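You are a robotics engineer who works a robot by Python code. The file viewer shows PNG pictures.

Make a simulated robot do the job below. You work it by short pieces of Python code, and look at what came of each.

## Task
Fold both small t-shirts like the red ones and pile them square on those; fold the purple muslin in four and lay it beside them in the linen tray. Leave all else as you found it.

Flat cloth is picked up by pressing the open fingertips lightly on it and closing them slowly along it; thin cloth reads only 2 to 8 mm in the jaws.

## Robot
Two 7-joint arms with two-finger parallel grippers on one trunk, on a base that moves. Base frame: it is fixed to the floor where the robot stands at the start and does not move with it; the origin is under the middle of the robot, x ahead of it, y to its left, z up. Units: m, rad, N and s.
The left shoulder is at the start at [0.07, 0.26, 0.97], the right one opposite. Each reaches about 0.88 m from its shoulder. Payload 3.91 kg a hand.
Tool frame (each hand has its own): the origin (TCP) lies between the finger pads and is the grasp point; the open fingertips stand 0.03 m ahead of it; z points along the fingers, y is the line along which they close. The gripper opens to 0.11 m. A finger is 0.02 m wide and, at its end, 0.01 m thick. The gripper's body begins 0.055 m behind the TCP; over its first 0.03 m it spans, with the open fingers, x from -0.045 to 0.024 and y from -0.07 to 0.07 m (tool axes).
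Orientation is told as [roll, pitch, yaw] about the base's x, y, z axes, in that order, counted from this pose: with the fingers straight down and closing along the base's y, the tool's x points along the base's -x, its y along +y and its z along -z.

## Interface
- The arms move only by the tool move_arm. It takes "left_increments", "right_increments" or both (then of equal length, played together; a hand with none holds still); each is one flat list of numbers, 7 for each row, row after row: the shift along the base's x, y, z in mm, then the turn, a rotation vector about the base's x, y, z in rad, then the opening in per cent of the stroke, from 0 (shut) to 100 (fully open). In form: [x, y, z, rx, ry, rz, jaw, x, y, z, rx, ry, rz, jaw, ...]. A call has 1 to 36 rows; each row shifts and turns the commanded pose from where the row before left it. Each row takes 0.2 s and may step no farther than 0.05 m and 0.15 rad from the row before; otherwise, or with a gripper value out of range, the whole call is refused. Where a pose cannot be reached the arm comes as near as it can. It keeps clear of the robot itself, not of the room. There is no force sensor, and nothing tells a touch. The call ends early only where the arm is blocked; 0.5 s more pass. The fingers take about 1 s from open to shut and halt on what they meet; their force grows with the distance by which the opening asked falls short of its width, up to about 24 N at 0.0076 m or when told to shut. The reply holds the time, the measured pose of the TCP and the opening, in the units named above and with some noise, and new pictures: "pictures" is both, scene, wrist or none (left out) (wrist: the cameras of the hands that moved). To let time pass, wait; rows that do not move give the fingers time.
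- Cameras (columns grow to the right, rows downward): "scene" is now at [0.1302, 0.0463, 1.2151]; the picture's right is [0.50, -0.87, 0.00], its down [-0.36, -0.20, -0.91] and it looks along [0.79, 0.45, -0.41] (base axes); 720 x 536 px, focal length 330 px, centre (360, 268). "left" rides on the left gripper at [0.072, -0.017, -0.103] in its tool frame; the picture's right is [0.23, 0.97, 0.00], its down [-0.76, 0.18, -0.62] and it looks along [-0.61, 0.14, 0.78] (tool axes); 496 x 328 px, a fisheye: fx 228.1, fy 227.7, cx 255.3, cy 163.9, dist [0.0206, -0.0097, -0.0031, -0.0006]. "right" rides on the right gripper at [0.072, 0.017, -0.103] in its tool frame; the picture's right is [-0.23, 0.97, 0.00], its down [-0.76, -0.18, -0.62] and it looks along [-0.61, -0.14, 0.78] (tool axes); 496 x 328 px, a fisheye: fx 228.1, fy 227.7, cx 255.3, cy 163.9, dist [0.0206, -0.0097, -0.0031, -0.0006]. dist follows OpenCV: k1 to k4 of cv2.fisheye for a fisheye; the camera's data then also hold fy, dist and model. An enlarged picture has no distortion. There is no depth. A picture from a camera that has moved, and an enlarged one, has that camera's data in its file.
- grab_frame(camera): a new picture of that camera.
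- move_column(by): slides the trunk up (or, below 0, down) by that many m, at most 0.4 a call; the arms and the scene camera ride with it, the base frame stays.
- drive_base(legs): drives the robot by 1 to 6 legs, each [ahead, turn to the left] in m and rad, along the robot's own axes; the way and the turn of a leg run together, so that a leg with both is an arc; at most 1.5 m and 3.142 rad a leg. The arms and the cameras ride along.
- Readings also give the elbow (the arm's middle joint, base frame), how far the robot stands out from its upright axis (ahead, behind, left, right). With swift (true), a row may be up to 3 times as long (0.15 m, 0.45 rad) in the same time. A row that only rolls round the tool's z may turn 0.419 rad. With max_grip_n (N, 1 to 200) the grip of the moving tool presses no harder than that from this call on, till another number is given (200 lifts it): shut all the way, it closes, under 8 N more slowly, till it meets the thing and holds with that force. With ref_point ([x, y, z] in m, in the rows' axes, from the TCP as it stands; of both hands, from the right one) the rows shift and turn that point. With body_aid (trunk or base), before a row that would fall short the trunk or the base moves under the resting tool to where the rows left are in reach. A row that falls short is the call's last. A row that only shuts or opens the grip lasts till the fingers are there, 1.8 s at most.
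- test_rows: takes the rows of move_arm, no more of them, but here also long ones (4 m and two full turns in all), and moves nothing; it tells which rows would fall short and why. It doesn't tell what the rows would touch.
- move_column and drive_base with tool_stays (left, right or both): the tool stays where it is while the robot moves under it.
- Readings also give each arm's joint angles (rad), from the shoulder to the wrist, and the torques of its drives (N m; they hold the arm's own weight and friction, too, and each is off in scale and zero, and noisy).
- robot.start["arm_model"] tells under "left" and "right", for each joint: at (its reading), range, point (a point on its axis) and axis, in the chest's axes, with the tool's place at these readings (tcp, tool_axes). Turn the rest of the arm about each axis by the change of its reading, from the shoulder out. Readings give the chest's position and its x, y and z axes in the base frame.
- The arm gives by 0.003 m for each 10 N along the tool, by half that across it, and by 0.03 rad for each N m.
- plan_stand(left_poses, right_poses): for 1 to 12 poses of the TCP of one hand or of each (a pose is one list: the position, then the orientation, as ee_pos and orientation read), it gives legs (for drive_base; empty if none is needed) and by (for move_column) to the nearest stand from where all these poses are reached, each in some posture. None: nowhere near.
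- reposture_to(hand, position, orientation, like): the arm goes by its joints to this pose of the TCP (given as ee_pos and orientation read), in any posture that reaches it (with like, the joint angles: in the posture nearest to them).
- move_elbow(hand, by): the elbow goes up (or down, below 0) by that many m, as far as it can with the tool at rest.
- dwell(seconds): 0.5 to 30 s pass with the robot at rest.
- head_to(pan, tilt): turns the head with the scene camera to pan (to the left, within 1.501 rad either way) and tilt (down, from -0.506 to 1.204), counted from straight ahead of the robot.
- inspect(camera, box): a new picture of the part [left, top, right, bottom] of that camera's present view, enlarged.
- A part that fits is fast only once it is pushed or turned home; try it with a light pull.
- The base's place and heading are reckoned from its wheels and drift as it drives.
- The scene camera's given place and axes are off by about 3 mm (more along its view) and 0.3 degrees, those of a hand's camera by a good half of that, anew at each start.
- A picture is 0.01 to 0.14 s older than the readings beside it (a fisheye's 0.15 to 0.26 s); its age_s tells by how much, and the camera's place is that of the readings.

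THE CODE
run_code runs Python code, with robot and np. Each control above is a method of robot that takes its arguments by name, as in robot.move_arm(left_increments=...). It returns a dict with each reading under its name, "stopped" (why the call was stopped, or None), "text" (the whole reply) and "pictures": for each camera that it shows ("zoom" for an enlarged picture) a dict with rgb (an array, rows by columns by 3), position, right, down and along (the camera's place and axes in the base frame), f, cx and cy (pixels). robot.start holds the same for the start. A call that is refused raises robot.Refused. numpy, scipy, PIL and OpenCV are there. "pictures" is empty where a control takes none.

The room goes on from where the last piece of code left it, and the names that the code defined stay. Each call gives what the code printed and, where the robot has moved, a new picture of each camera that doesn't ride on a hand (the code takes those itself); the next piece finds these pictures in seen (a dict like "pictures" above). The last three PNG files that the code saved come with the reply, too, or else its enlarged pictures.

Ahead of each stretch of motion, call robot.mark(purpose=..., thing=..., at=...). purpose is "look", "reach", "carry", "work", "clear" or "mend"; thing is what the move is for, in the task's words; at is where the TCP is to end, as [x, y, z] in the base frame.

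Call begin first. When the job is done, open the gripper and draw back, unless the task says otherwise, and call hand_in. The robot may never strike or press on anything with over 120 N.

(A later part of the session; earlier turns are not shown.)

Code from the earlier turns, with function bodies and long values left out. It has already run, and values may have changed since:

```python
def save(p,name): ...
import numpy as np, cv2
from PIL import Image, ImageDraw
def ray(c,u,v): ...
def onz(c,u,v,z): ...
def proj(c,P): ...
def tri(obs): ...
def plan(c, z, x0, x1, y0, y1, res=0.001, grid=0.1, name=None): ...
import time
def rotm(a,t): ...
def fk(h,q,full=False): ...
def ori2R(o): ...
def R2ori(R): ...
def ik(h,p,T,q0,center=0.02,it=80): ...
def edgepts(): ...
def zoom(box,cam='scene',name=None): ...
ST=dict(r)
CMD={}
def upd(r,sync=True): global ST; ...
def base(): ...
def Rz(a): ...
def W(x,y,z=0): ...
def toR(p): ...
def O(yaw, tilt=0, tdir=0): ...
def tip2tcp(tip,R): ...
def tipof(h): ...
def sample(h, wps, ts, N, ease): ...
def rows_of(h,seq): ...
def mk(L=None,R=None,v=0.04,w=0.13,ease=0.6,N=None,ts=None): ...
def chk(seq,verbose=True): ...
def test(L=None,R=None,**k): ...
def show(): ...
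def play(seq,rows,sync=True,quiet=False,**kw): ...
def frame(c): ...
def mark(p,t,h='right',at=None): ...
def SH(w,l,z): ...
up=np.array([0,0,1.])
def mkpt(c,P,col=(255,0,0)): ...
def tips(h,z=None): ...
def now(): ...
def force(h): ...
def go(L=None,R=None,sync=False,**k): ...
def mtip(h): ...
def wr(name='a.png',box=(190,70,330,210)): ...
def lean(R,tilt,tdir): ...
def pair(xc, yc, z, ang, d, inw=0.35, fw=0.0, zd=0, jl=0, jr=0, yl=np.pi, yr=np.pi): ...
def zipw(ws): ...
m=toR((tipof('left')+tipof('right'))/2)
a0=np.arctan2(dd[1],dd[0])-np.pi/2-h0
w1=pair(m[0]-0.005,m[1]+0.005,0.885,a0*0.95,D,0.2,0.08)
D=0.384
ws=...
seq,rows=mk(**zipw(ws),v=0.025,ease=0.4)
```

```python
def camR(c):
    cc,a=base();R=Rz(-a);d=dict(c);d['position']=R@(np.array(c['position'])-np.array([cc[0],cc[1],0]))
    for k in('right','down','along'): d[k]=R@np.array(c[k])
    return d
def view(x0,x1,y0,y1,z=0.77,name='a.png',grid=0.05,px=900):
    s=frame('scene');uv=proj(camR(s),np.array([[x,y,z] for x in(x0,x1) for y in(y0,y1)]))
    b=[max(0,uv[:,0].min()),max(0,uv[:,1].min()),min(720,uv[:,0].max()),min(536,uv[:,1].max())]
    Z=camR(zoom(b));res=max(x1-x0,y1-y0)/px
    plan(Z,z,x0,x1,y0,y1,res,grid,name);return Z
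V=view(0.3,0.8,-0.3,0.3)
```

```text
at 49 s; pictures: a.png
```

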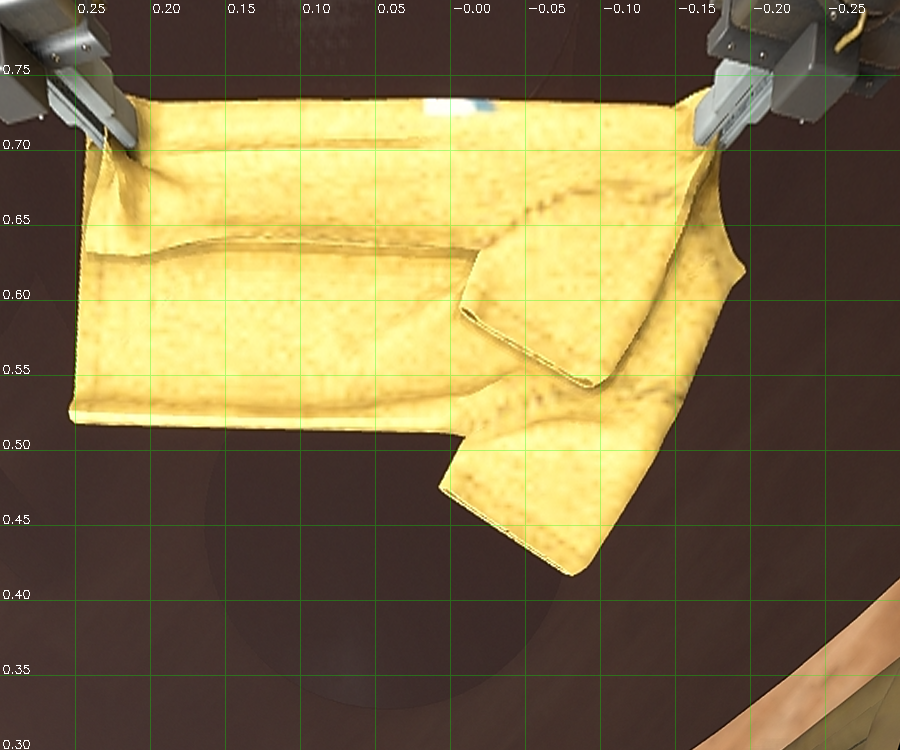

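```python
ws=[pair(0.73,0.02,0.792,0,D,0.25,0.42),pair(0.757,0.02,0.781,0,D,0.2,0.55)]
seq,rows=mk(**zipw(ws),v=0.015,ease=0.4);chk(seq)
print(robot.test_rows(**{h+'_increments':a.ravel().tolist() for h,a in rows.items()})['text'])
mark('work','yellow t-shirt',at=ws[-1][1][0])
play(seq,rows,sync=False);show()
V=view(0.35,0.85,-0.3,0.3)
```

```text
left rows 5 max err 0.0000 0.000 min margin 0.57 at 0 q end [ 1.39  0.45 -1.72  1.1  -0.73 -0.19 -1.04]
right rows 5 max err 0.0000 0.000 min margin 0.60 at 0 q end [ 1.4   0.37 -1.72  1.08 -0.75 -0.22 -0.99]
every row is in reach
t 50.9 err mm {'left': [1.7, -0.2, 0.0], 'right': [-1.0, -0.4, -0.3]}
left tip [1.3174 0.0908 0.781 ] robot [0.7588 0.2121] ori [0.201, 0.546, 3.028] grip 0.0057 q [ 1.56  0.39 -2.13  1.13 -0.53 -0.04 -0.78]
right tip [ 1.2703 -0.2908  0.7808] robot [ 0.7563 -0.1724] ori [-0.198, 0.553, 3.028] grip 0.0033 q [ 1.55  0.32 -2.13  1.13 -0.54 -0.08 -0.72]
at 51 s; pictures: scene, a.png
```

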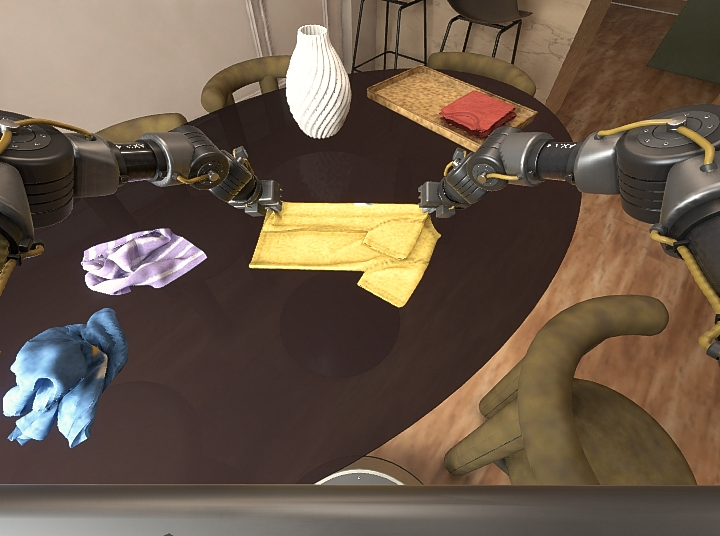

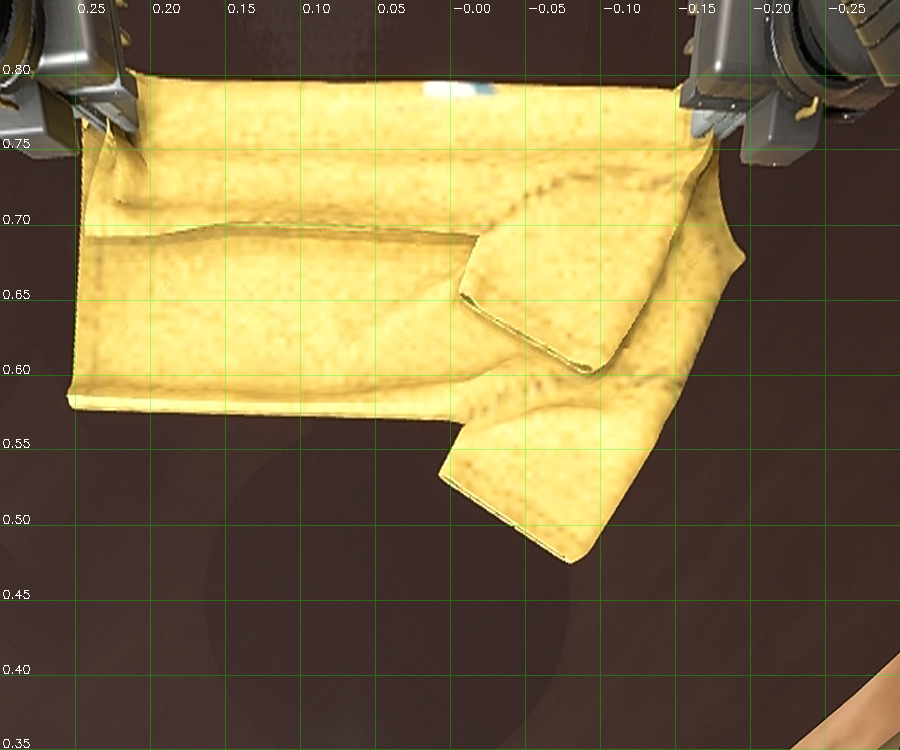

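```python
ws=[pair(0.66,0.02,0.92,0,D,0.3,0.3),pair(0.47,0.02,1.10,0,D,0.35,0.0),pair(0.305,0.02,1.15,0,D,0.35,-0.3)]
seq,rows=mk(**zipw(ws),v=0.035,ease=0.5);chk(seq)
print(robot.test_rows(**{h+'_increments':a.ravel().tolist() for h,a in rows.items()})['text'])
mark('mend','yellow t-shirt',at=ws[-1][1][0])
play(seq,rows,sync=False);show()
wr(box=(100,0,420,320))
```

```text
left rows 18 max err 0.0000 0.000 min margin 0.25 at 17 q end [ 2.44  0.89 -1.71  2.27 -1.11  1.07  0.23]
right rows 18 max err 0.0000 0.000 min margin 0.24 at 17 q end [ 2.36  0.81 -1.62  2.27 -1.03  1.02  0.39]
every row is in reach
t 55.1 err mm {'left': [-1.0, -1.1, -2.3], 'right': [1.0, -1.7, -0.4]}
left tip [0.8657 0.1421 1.1477] robot [0.3046 0.2089] ori [0.354, -0.297, 3.026] grip 0.0057 q [ 2.42  0.89 -1.69  2.27 -1.12  1.06  0.24]
right tip [ 0.8234 -0.2398  1.1495] robot [ 0.3068 -0.1753] ori [-0.352, -0.293, 3.021] grip 0.0033 q [ 2.33  0.81 -1.57  2.27 -1.08  1.02  0.37]
at 57 s; pictures: scene, a.png
```

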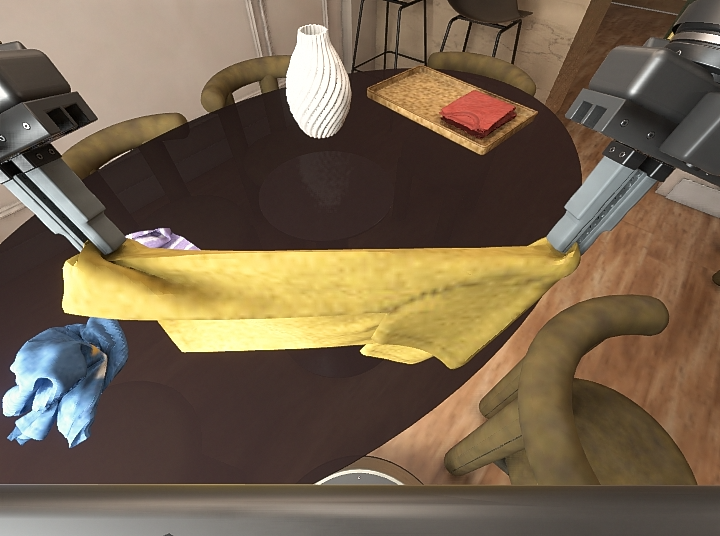

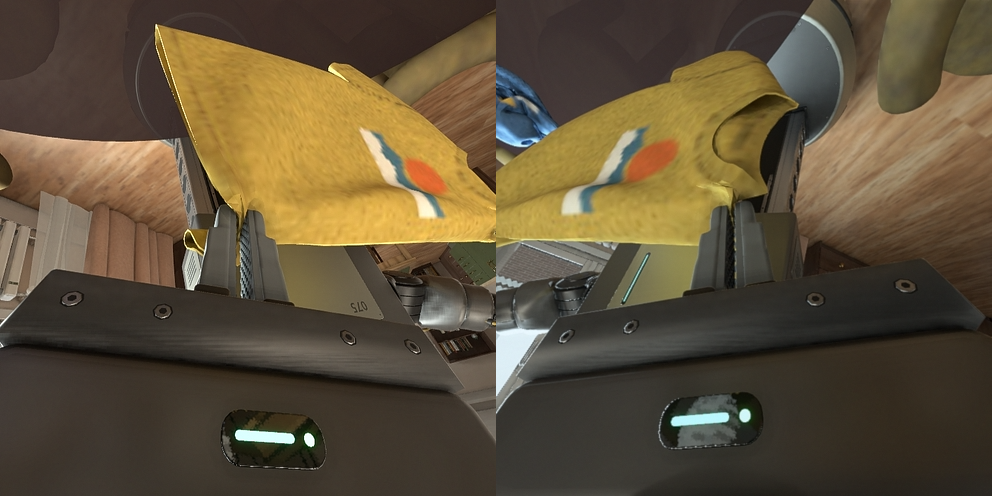

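```python
ZT=0.764
ws=[pair(0.305,0.02,ZT+0.355,0,D,0.35,-0.3),pair(0.345,0.02,ZT+0.31,0,D,0.35,-0.2),pair(0.455,0.02,ZT+0.20,0,D,0.33,0.0),pair(0.55,0.02,ZT+0.14,0,D,0.3,0.0),pair(0.61,0.02,ZT+0.11,0,D,0.3,0.0)]
mark('mend','yellow t-shirt',at=ws[-1][1][0])
go(**zipw(ws),v=0.025,ease=0.4);show()
wr('b.png',box=(100,0,420,320))
V=view(0.3,0.8,-0.3,0.3)
```

```text
t 61.1 err mm {'left': [2.4, 0.7, -0.5], 'right': [0.4, 1.8, -2.7]}
left tip [1.1716 0.1104 0.8736] robot [0.6103 0.2126] ori [0.304, -0.007, 3.022] grip 0.0057 q [ 1.79  0.52 -2.04  1.4  -1.    0.44 -0.61]
right tip [ 1.1255 -0.2698  0.8713] robot [ 0.6086 -0.1705] ori [-0.299, 0.006, 3.024] grip 0.0033 q [ 1.76  0.45 -1.99  1.41 -1.    0.38 -0.52]
at 62 s; pictures: scene, b.png, a.png
```

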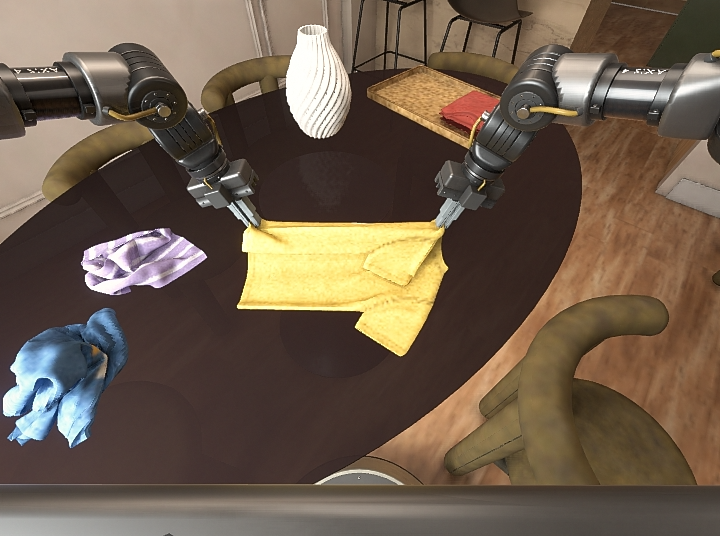

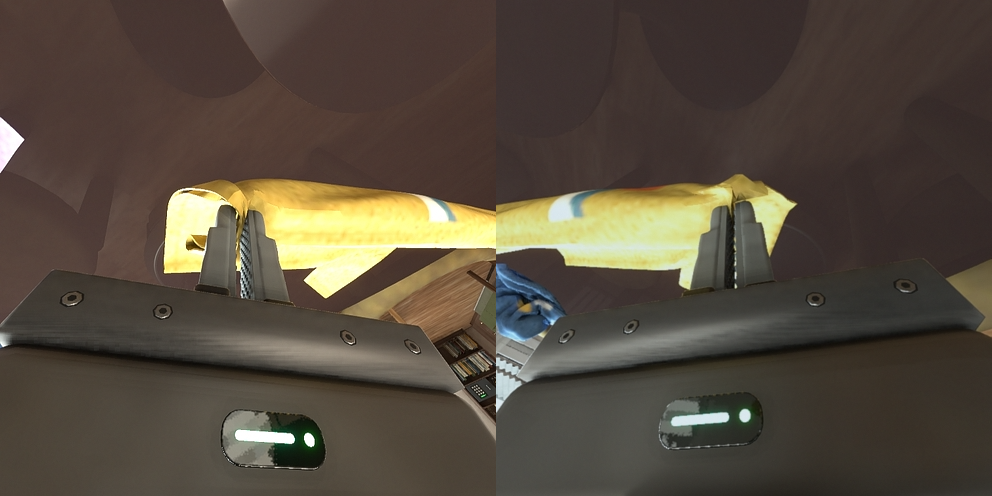

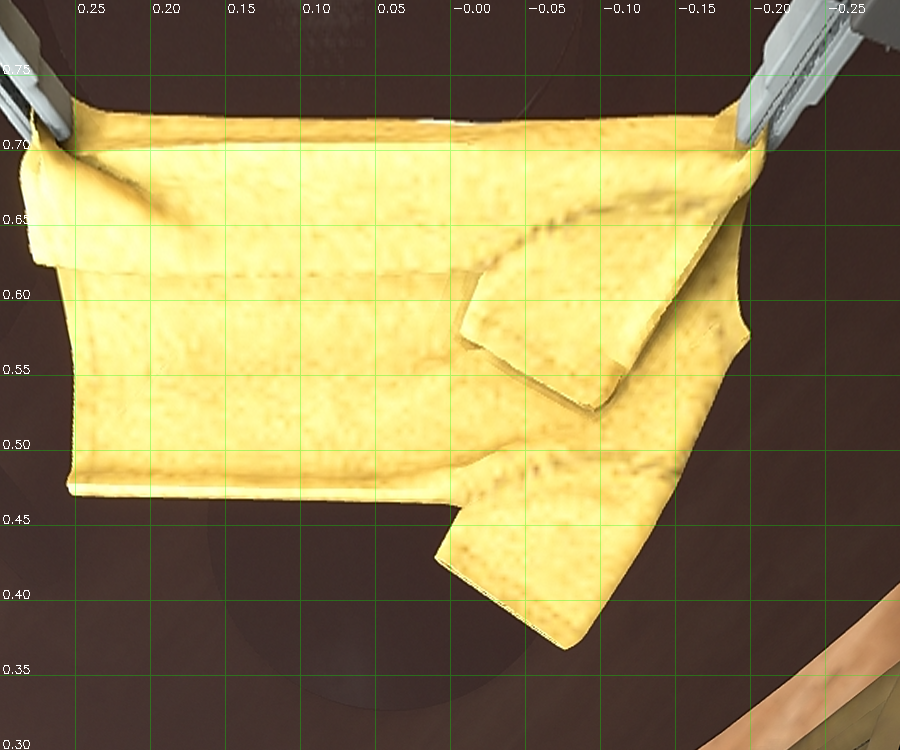

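```python
ws=[pair(0.67,0.02,ZT+0.075,0,D,0.3,0.1),pair(0.708,0.02,ZT+0.04,0,D,0.27,0.22),pair(0.722,0.02,ZT+0.016,0,D,0.25,0.28)]
seq,rows=mk(**zipw(ws),v=0.02,ease=0.4);chk(seq)
mark('work','yellow t-shirt',at=ws[-1][1][0])
play(seq,rows,sync=False);show()
V=view(0.3,0.8,-0.3,0.3)
```

```text
left rows 8 max err 0.0000 0.000 min margin 0.46 at 0 q end [ 1.48  0.38 -1.83  0.95 -0.91  0.15 -0.96]
right rows 8 max err 0.0000 0.000 min margin 0.46 at 0 q end [ 1.48  0.3  -1.83  0.94 -0.91  0.12 -0.91]
t 63.9 err mm {'left': [-1.4, 1.1, -0.6], 'right': [-0.6, 0.2, -1.3]}
left tip [1.2809 0.0979 0.7793] robot [0.722  0.2138] ori [0.252, 0.272, 3.023] grip 0.0057 q [ 1.57  0.35 -2.1   1.   -0.73  0.28 -0.79]
right tip [ 1.2374 -0.2843  0.7787] robot [ 0.7231 -0.1709] ori [-0.252, 0.28, 3.026] grip 0.0033 q [ 1.56  0.28 -2.07  0.99 -0.74  0.23 -0.74]
at 64 s; pictures: scene, a.png
```

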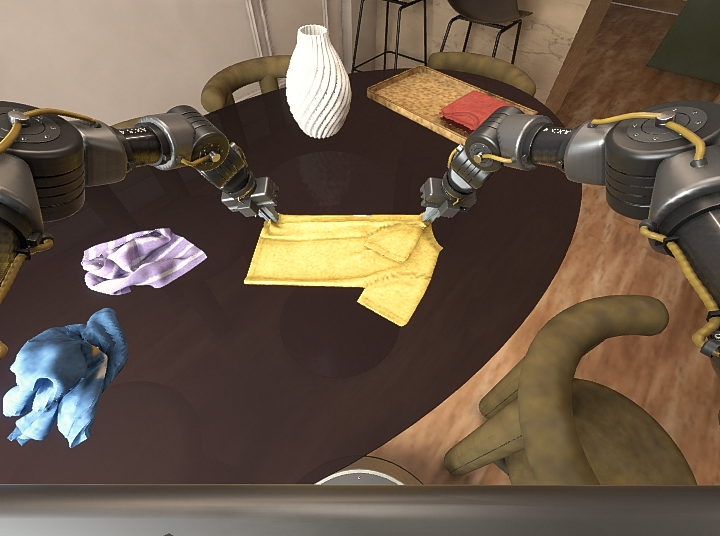

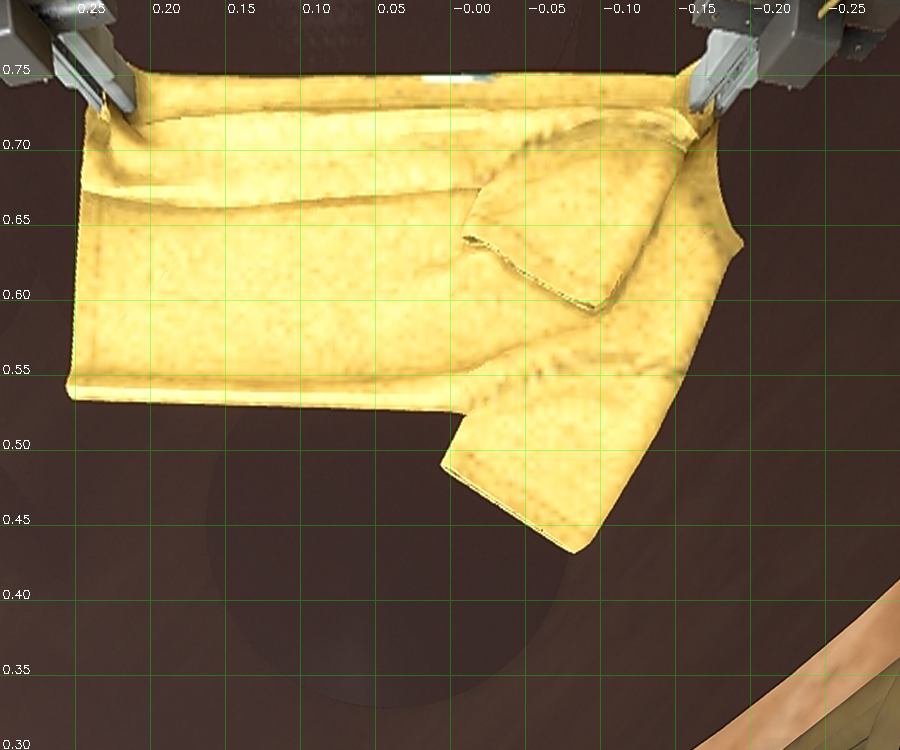

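```python
ws=[pair(0.725,0.02,ZT+0.017,0,D+0.004,0.25,0.28,jl=28,jr=28),pair(0.735,0.02,ZT+0.06,0,D+0.02,0.2,0.28,jl=35,jr=35),pair(0.62,0.03,ZT+0.14,0,D+0.12,0.1,0.1,jl=48,jr=48)]
mark('clear','yellow t-shirt',at=ws[-1][1][0])
go(**zipw(ws),ts=[0,2.5,5,10],ease=0.2);show()
V=view(0.35,0.85,-0.3,0.3)
```

```text
t 67.2 err mm {'left': [1.2, 3.3, -1.9], 'right': [-0.5, 0.4, -0.8]}
left tip [1.1888 0.1809 0.9021] robot [0.621  0.2858] ori [0.098, 0.101, 3.027] grip 0.0528 q [ 1.92  0.55 -2.14  1.47 -1.07  0.31 -0.63]
right tip [ 1.1287 -0.3227  0.9032] robot [ 0.6197 -0.2214] ori [-0.1, 0.102, 3.024] grip 0.0523 q [ 1.88  0.45 -2.06  1.48 -1.1   0.28 -0.52]
at 67 s; pictures: scene, a.png
```

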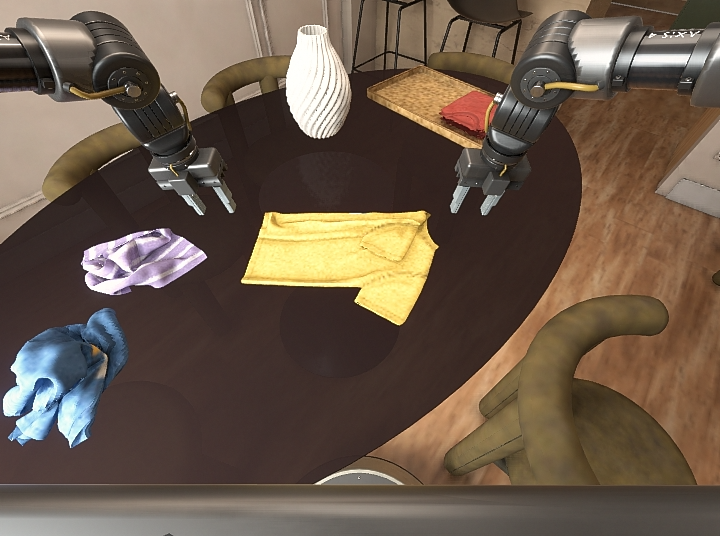

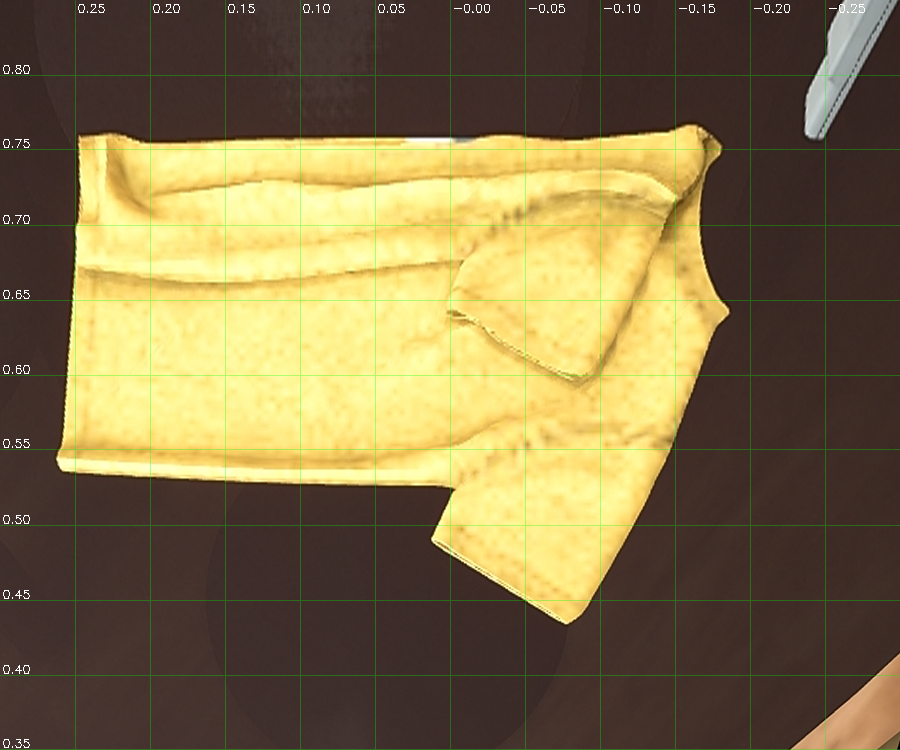

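```python
def look(h,P,half=60,name=None):
    c=frame(h);u,v=proj(c,P);Wd,Hd=c['rgb'].shape[1],c['rgb'].shape[0]
    return zoom([max(0,u-half),max(0,v-half),min(Wd,u+half),min(Hd,v+half)],h,name)
a=look('left',W(0.68,0.2,0.77),55);b=look('right',W(0.68,-0.12,0.77),55)
Image.fromarray(np.hstack([a['rgb'],b['rgb']])).save('a.png')
zoom([230,190,450,335],name='b.png');
```

```text
at 67 s; pictures: a.png, b.png
```

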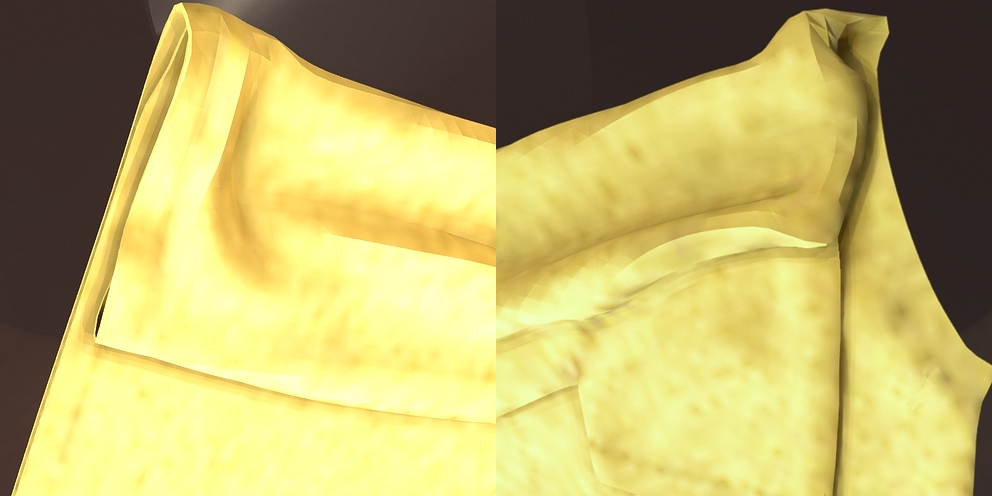

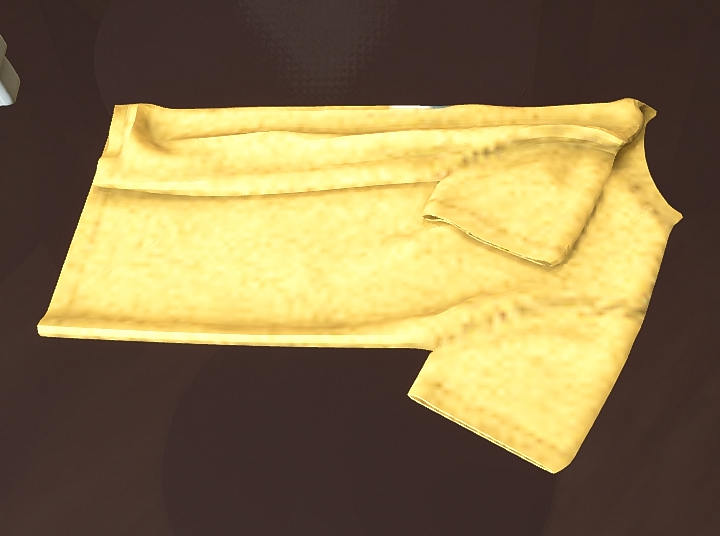

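```python
def drive(legs,**k):
    c0,a0=base();r=robot.drive_base(legs=legs,**k)
    if r['stopped']: print('STOPPED',r['stopped'])
    old={h:(np.array(ST[h+'_ee_pos']),ori2R(ST[h+'_orientation'])) for h in('left','right')}
    upd(r,False);c1,a1=base()
    if not k.get('tool_stays'):
        for h in('left','right'):
            p,R=CMD[h];CMD[h]=(Rz(a1-a0)@(p-c0)+c1,Rz(a1-a0)@R)
    print('t',r['time'],'base',r['robot x, y, heading'],'chest',r['chest position'],'cmd-meas',{h:((CMD[h][0]-r[h+'_ee_pos'])*1000).round(1).tolist() for h in CMD})
    return r
mark('mend','yellow t-shirt',at=W(0.73,-0.22,0.93))
r=drive([[0.11,0.0]])
V=view(0.28,0.73,-0.25,0.3)
```

```text
t 68.6 base [0.6507, -0.0432, -0.115] chest [0.6453, -0.0443, 1.1612] cmd-meas {'left': [-2.1, -2.5, -0.1], 'right': [-1.0, -0.0, 1.1]}
at 69 s; pictures: scene, a.png
```

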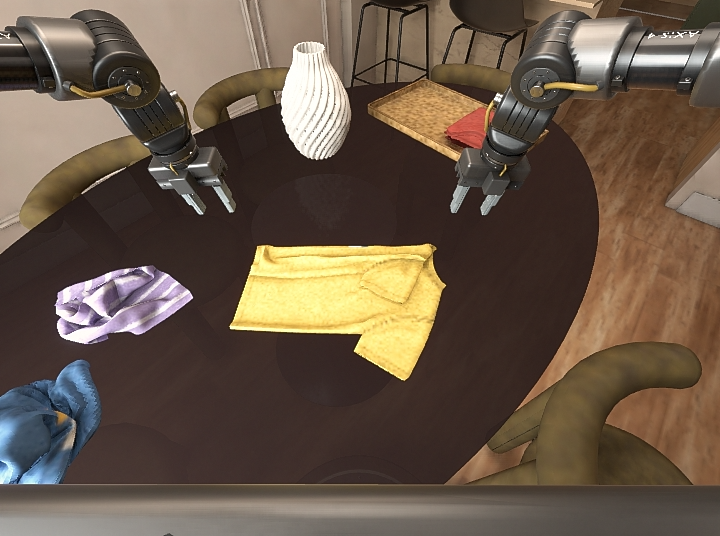

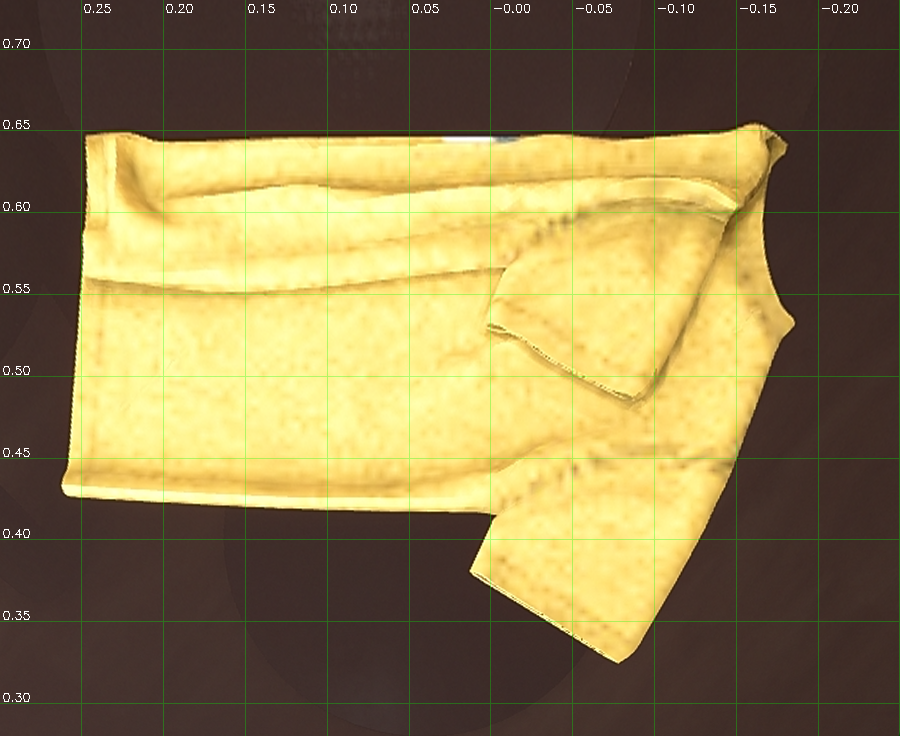

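```python
BASE=None
def setbase():
    global BASE
    cs=[];As=[]
    for h in('left','right'):
        p,T=fk(h,np.array(ST[h+'_joint angles']));A=np.array(ST['chest axes']);cs.append(np.array(ST[h+'_ee_pos'])-A.T@p)
    BASE=(np.mean(cs,0),np.arctan2(A[0][1],A[0][0]))
def base(): return BASE
oldc=np.array(ST['chest position']);upd(r,True);setbase();print(BASE,oldc)
def drive(legs,**k):
    r=robot.drive_base(legs=legs,**k)
    if r['stopped']: print('STOPPED',r['stopped'])
    upd(r,not k.get('tool_stays'));setbase()
    print('t',r['time'],'base',r['robot x, y, heading'],BASE);return r
V=view(0.28,0.73,-0.25,0.3)
dx=BASE[0]-oldc;print(dx)
c0,h0=base()
def OR(yaw,tilt=0,tdir=0): return O(yaw+base()[1],tilt,tdir+base()[1])
```

```text
(array([ 0.645 , -0.044 ,  1.1596]), np.float64(-0.11556055018200458)) [ 0.6453 -0.0443  1.1612]
[-0.0003  0.0003 -0.0016]
at 69 s; pictures: a.png
```

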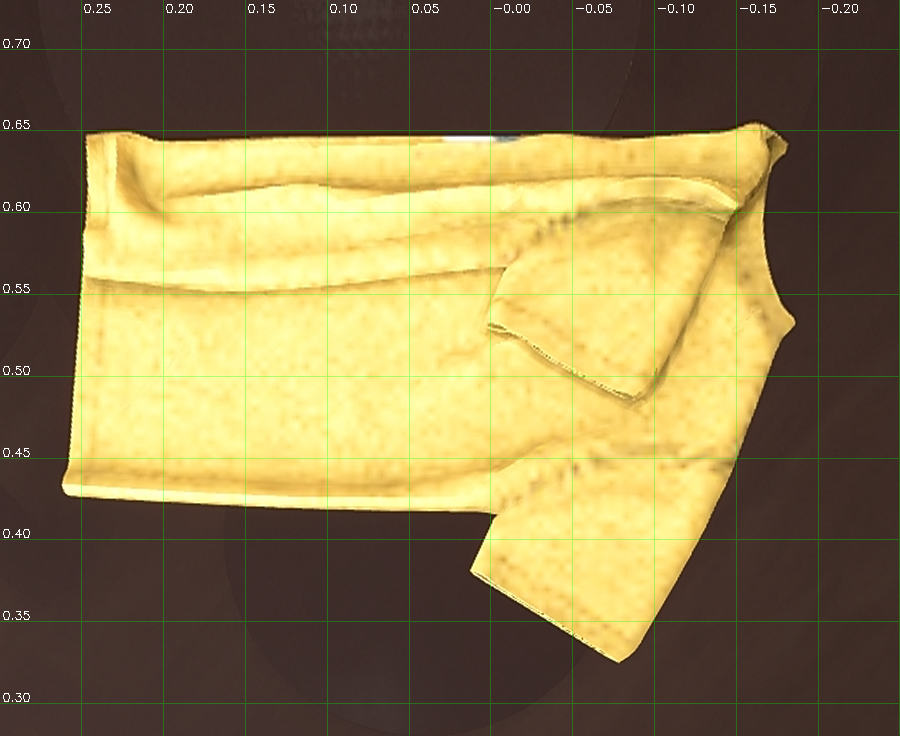

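```python
RLa=OR(-np.pi/2);RRa=OR(1.15)
pL=W(0.568,0.226);pR=W(0.501,-0.076)
mark('mend','yellow t-shirt',at=pR+0.815*up)
go(L=[(pL+0.787*up,RLa,40)],R=[(pR+0.787*up,RRa,40)],ease=0.6)
time.sleep(0.5);show()
a,b=wr(box=(170,60,350,240))
```

```text
t 72.6 err mm {'left': [3.6, 0.7, -2.2], 'right': [2.1, 1.5, -2.2]}
left tip [1.239  0.1157 0.7848] robot [0.5717 0.2271] ori [0.004, 0.001, -1.69] grip 0.0445 q [ 1.59  0.44 -1.92  1.49 -1.23  0.04  1.05]
right tip [ 1.136  -0.1757  0.7848] robot [ 0.5029 -0.0742] ori [0.0, -0.001, 1.027] grip 0.0445 q [ 1.58  0.16 -1.89  1.64 -1.25 -0.01  1.9 ]
at 73 s; pictures: scene, a.png
```

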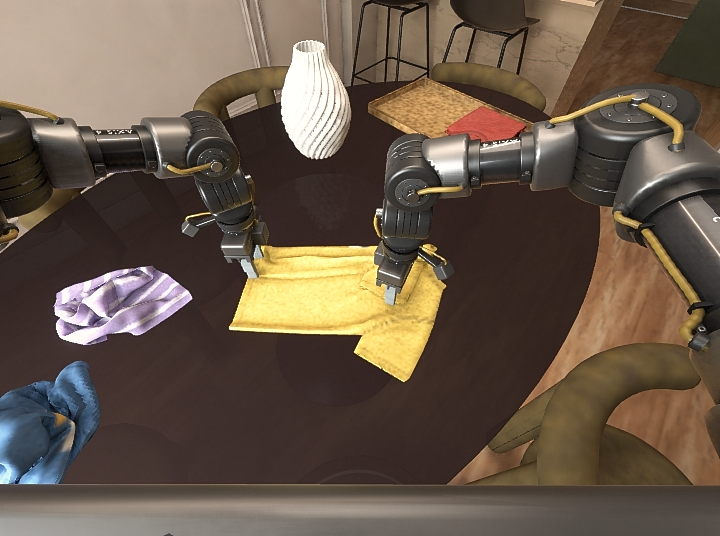

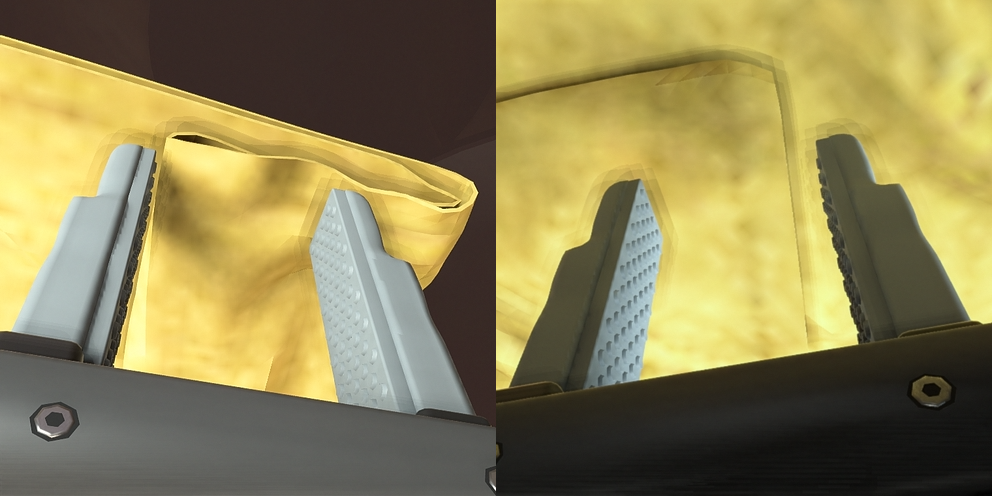

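```python
def fwd(a=0): A=base()[1]+a;return np.array([np.cos(A),np.sin(A),0])
pL=W(0.561,0.226);pR=W(0.500,-0.076);zz=0.7712*up
go(L=[(pL+0.783*up,RLa,40),(pL+zz,RLa,40)],R=[(pR+0.783*up,RRa,40),(pR+zz,RRa,40)],ts=[0,1,3],ease=0.5);show()
dL=0.016*fwd();dR=0.016*fwd(1.15-np.pi/2)
go(L=[(pL+zz+0.1*dL,RLa,30),(pL+zz+dL,RLa,0),(pL+zz+dL,RLa,0)],R=[(pR+zz+0.1*dR,RRa,30),(pR+zz+dR,RRa,0),(pR+zz+dR,RRa,0)],ts=[0,1.5,6,7],ease=0);show()
a,b=wr(box=(170,60,350,240))
```

```text
t 73.9 err mm {'left': [4.6, -0.3, -1.0], 'right': [2.6, 1.5, -1.6]}
left tip [1.2331 0.1155 0.7702] robot [0.5658 0.2262] ori [0.007, 0.0, -1.689] grip 0.0416 q [ 1.56  0.45 -1.92  1.5  -1.21  0.01  1.05]
right tip [ 1.1356 -0.1756  0.7696] robot [ 0.5025 -0.0741] ori [-0.003, -0.003, 1.03] grip 0.0445 q [ 1.55  0.16 -1.9   1.62 -1.24 -0.04  1.88]
t 75.8 err mm {'left': [2.2, 0.7, -1.9], 'right': [1.4, 0.7, -1.6]}
left tip [1.2465 0.1147 0.7693] robot [0.5792 0.227 ] ori [0.003, 0.002, -1.689] grip 0.0045 q [ 1.56  0.42 -1.93  1.42 -1.21  0.04  1.  ]
right tip [ 1.1481 -0.1846  0.7696] robot [ 0.516  -0.0817] ori [-0.003, -0.001, 1.03] grip 0.0059 q [ 1.56  0.17 -1.91  1.57 -1.23 -0.02  1.83]
at 76 s; pictures: scene, a.png
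```

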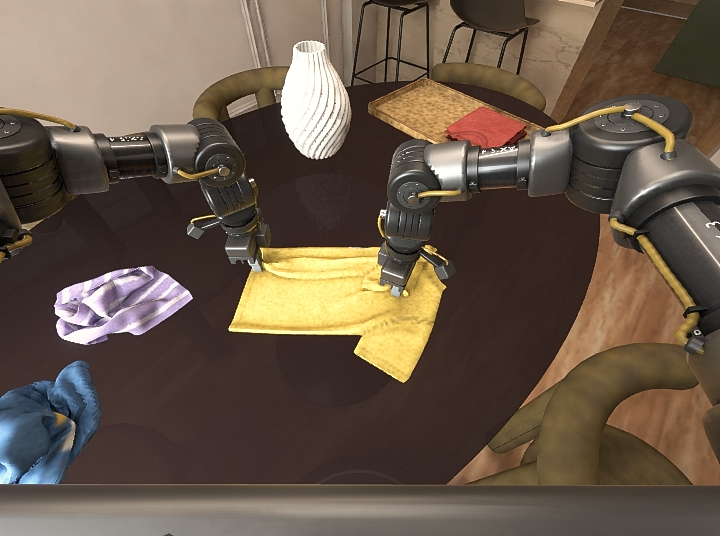

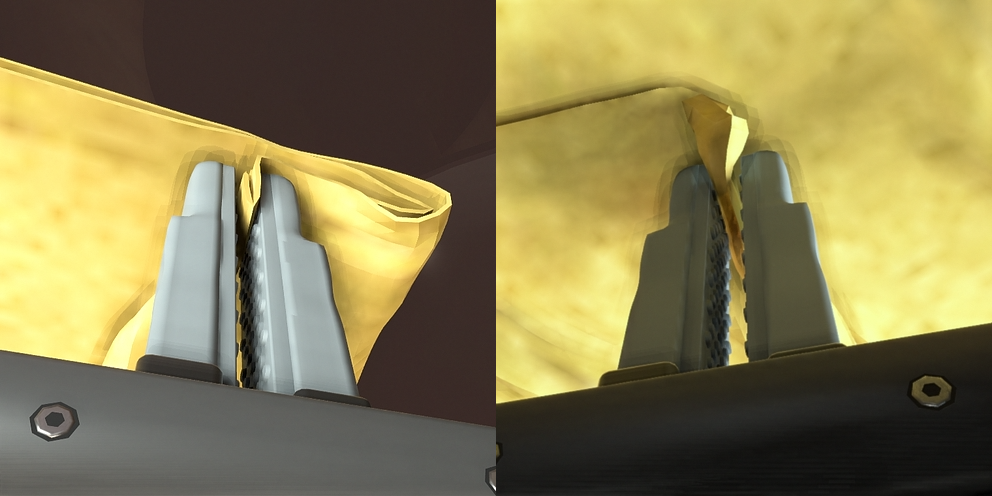

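```python
for h,d in(('left',[2.2,0.7,-1.7]),('right',[1.4,0.7,-1.6])): CMD[h]=(CMD[h][0]+np.array(d)/1000,CMD[h][1])
def T(x,y,h): return W(x,y,ZT+h)
L=[(T(0.60,0.227,0.035),OR(-np.pi/2,0.05,0),0),(T(0.645,0.227,0.055),OR(-np.pi/2,0.05,0),0),(T(0.688,0.227,0.043),OR(-np.pi/2,0.1,0),0)]
R=[(T(0.545,-0.083,0.07),OR(1.2,0.05,0),0),(T(0.61,-0.085,0.135),OR(1.25,0.1,0),0),(T(0.685,-0.086,0.14),OR(1.3,0.2,0),0)]
seq,rows=mk(L,R,v=0.025);chk(seq)
mark('mend','yellow t-shirt',at=R[-1][0])
play(seq,rows,sync=False);show()
V=view(0.28,0.78,-0.25,0.3);wr('b.png',box=(100,0,420,320))
```

```text
left rows 11 max err 0.0000 0.000 min margin 0.31 at 0 q end [ 1.63  0.22 -2.09  0.91 -1.12  0.28  0.77]
right rows 11 max err 0.0000 0.000 min margin 0.31 at 0 q end [ 1.83 -0.01 -2.11  1.02 -1.12  0.32  1.36]
t 78.4 err mm {'left': [0.1, 0.3, 0.3], 'right': [1.7, 0.4, -2.2]}
left tip [1.3547 0.1024 0.8074] robot [0.6881 0.2272] ori [0.101, -0.003, -1.689] grip 0.0045 q [ 1.61  0.24 -2.    0.92 -1.17  0.22  0.73]
right tip [ 1.3173 -0.2079  0.9018] robot [ 0.6867 -0.0853] ori [-0.194, -0.058, 1.189] grip 0.0035 q [ 1.81  0.01 -2.04  1.03 -1.17  0.27  1.34]
at 79 s; pictures: scene, a.png, b.png
```

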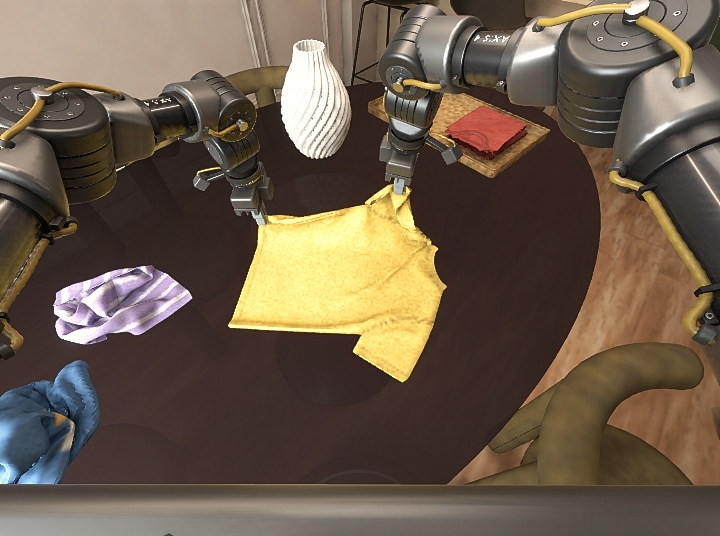

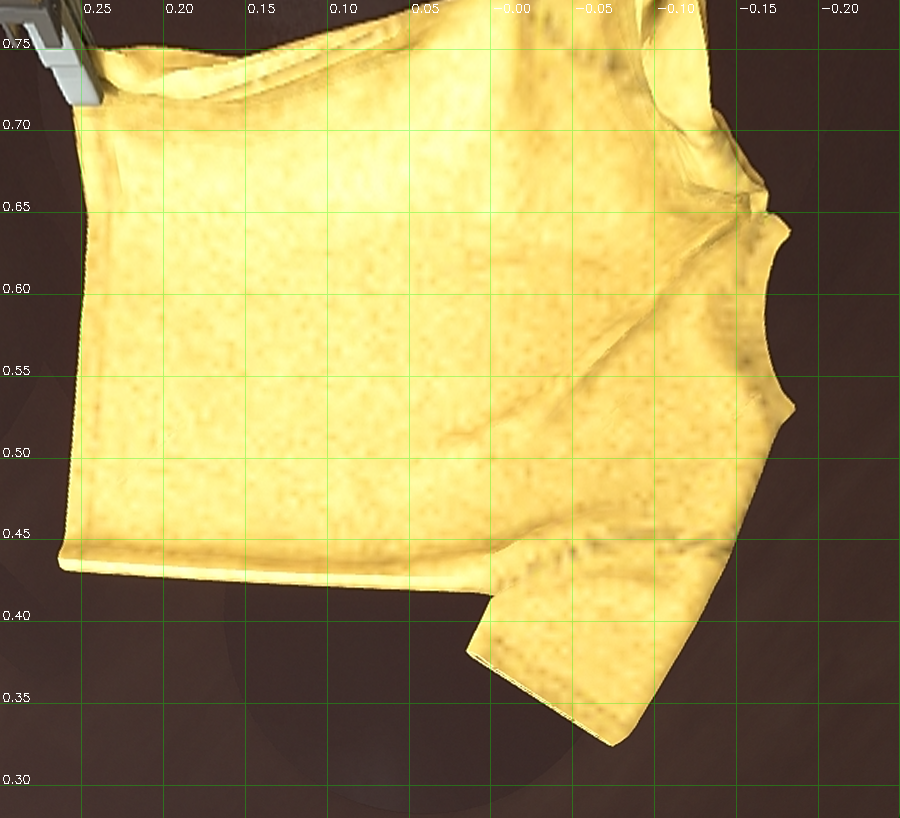

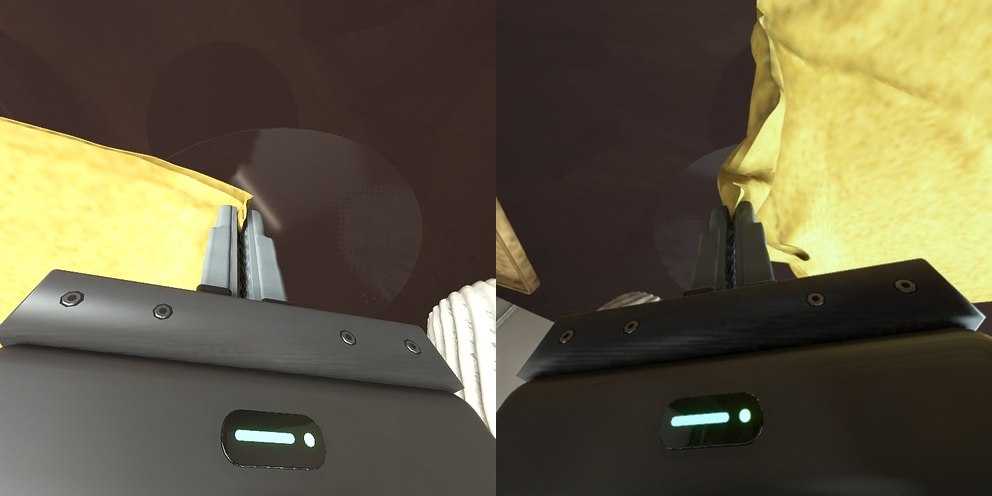

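```python
zoom([340,165,460,275],name='a.png'); zoom([240,180,380,270],name='b.png')
zoom([200,0,360,200],'right','c.png');
```

```text
at 79 s; pictures: a.png, b.png, c.png
```

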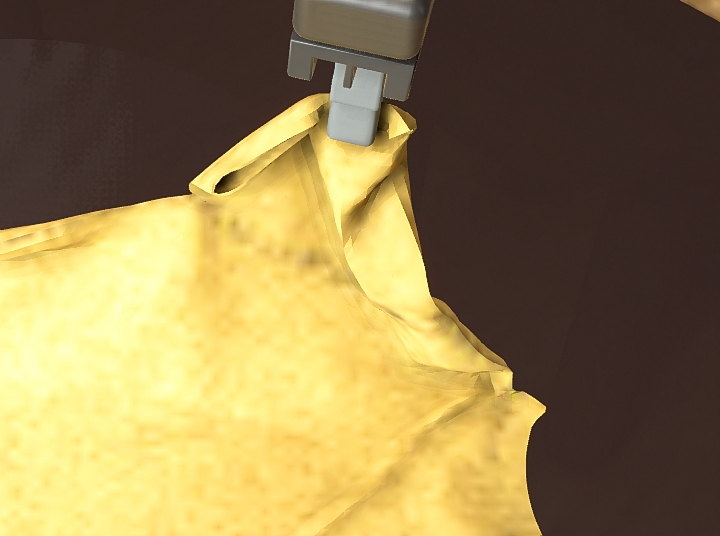

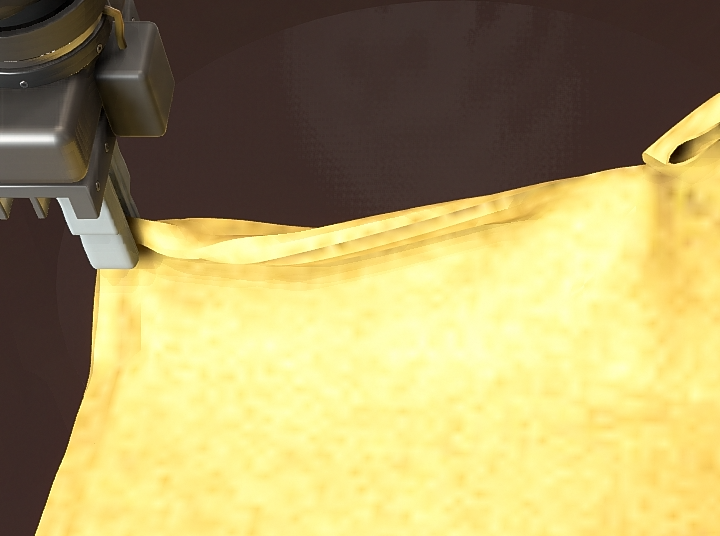

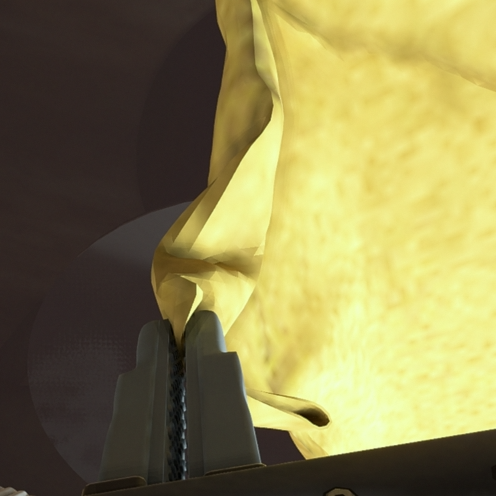

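```python
L=[(T(0.675,0.227,0.05),OR(-np.pi/2,0.15,0),0),(T(0.655,0.227,0.045),OR(-np.pi/2,0.35,0),0),(T(0.641,0.227,0.032),OR(-np.pi/2,0.5,0),0),(T(0.634,0.227,0.022),OR(-np.pi/2,0.6,0),0)]
R=[(T(0.668,-0.076,0.16),OR(1.3,0.2,0),0),(T(0.595,-0.075,0.13),OR(1.25,0.35,0),0),(T(0.548,-0.076,0.075),OR(1.2,0.5,0),0),(T(0.534,-0.077,0.024),OR(1.2,0.6,0),0)]
seq,rows=mk(L,R,v=0.022);chk(seq)
mark('mend','yellow t-shirt',at=R[-1][0])
play(seq,rows,sync=False);show()
V=view(0.28,0.78,-0.25,0.3);wr('b.png',box=(100,0,420,320))
```

```text
left rows 12 max err 0.0000 0.000 min margin 0.32 at 0 q end [ 1.43  0.6  -1.78  1.73 -0.98 -0.69  0.99]
right rows 12 max err 0.0000 0.000 min margin 0.27 at 11 q end [ 1.65  0.05 -2.15  1.94 -1.19 -0.7   2.28]
t 81.4 err mm {'left': [-0.4, -0.3, -0.4], 'right': [1.3, 1.6, -0.2]}
left tip [1.3005 0.108  0.7857] robot [0.6337 0.2266] ori [0.601, -0.002, -1.684] grip 0.0045 q [ 1.54  0.56 -1.98  1.76 -0.88 -0.65  1.08]
right tip [ 1.1679 -0.1803  0.7879] robot [ 0.5351 -0.0751] ori [-0.568, -0.211, 1.15] grip 0.0035 q [ 1.61  0.07 -2.1   1.94 -1.24 -0.72  2.27]
at 82 s; pictures: scene, a.png, b.png
```

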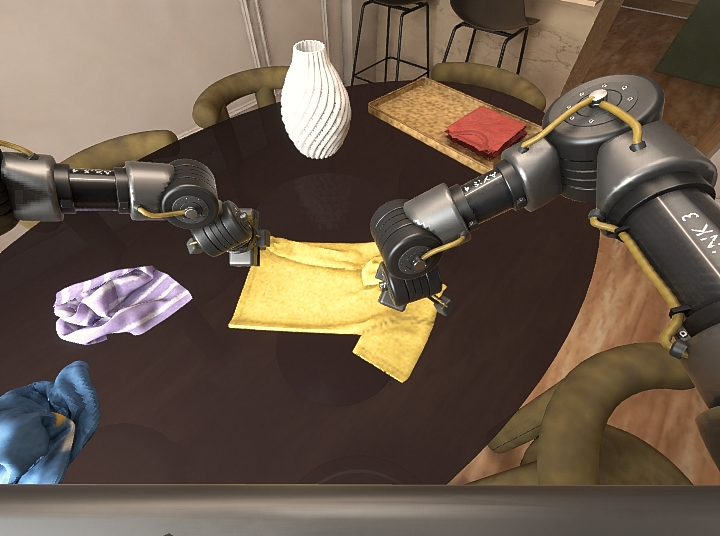

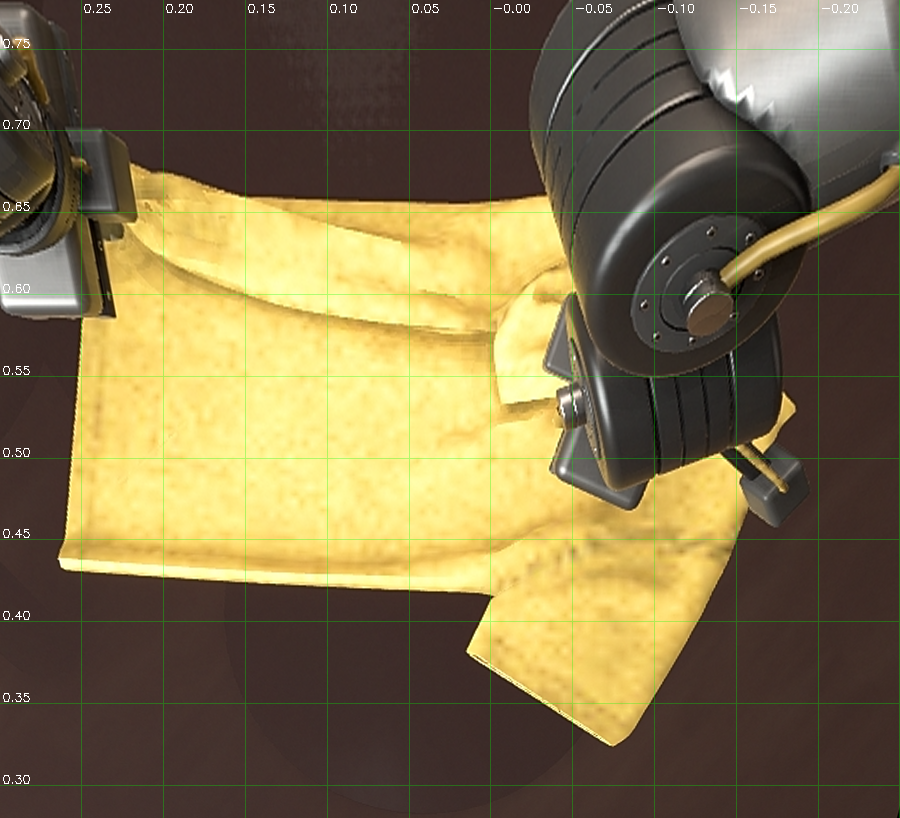

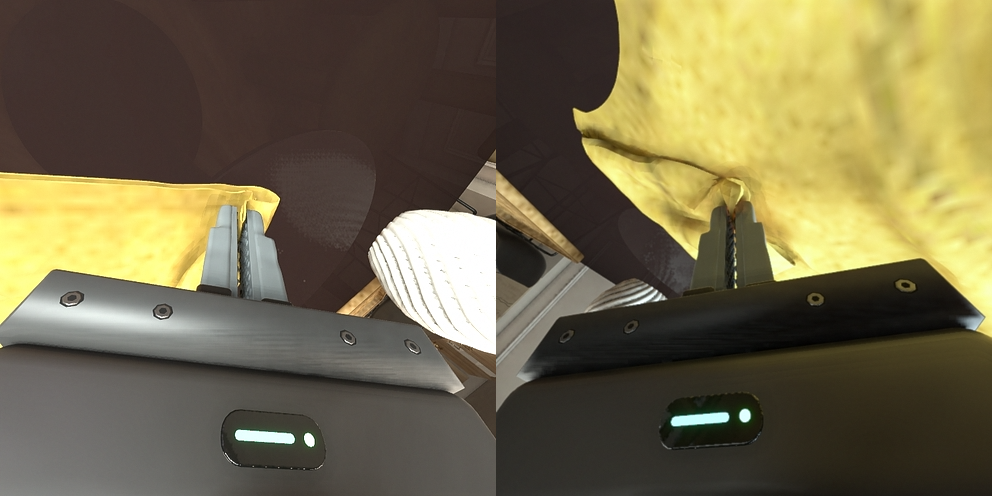

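```python
L=[(T(0.632,0.227,0.024),OR(-np.pi/2,0.6,0),22),(T(0.60,0.227,0.045),OR(-np.pi/2,0.6,0),30),(T(0.46,0.29,0.10),OR(-np.pi/2,0.0,0),45)]
R=[(T(0.532,-0.077,0.026),OR(1.2,0.6,0),22),(T(0.50,-0.077,0.05),OR(1.2,0.6,0),30),(T(0.37,-0.20,0.12),OR(1.15,0.0,0),45)]
mark('clear','yellow t-shirt',at=R[-1][0])
go(L,R,ts=[0,2.5,5,11],ease=0.2);show()
V=view(0.28,0.78,-0.25,0.3)
```

```text
t 89.6 err mm {'left': [1.6, -1.4, 1.1], 'right': [3.2, -0.8, 0.1]}
left tip [1.1371 0.1896 0.8651] robot [0.4619 0.2888] ori [0.002, 0.0, -1.685] grip 0.0498 q [ 1.85  0.73 -2.    2.08 -1.26  0.06  1.32]
right tip [ 0.9928 -0.286   0.8841] robot [ 0.3734 -0.2003] ori [-0.001, -0.003, 1.033] grip 0.0519 q [ 1.95  0.49 -2.01  2.43 -1.16  0.03  2.29]
at 90 s; pictures: scene, a.png
```

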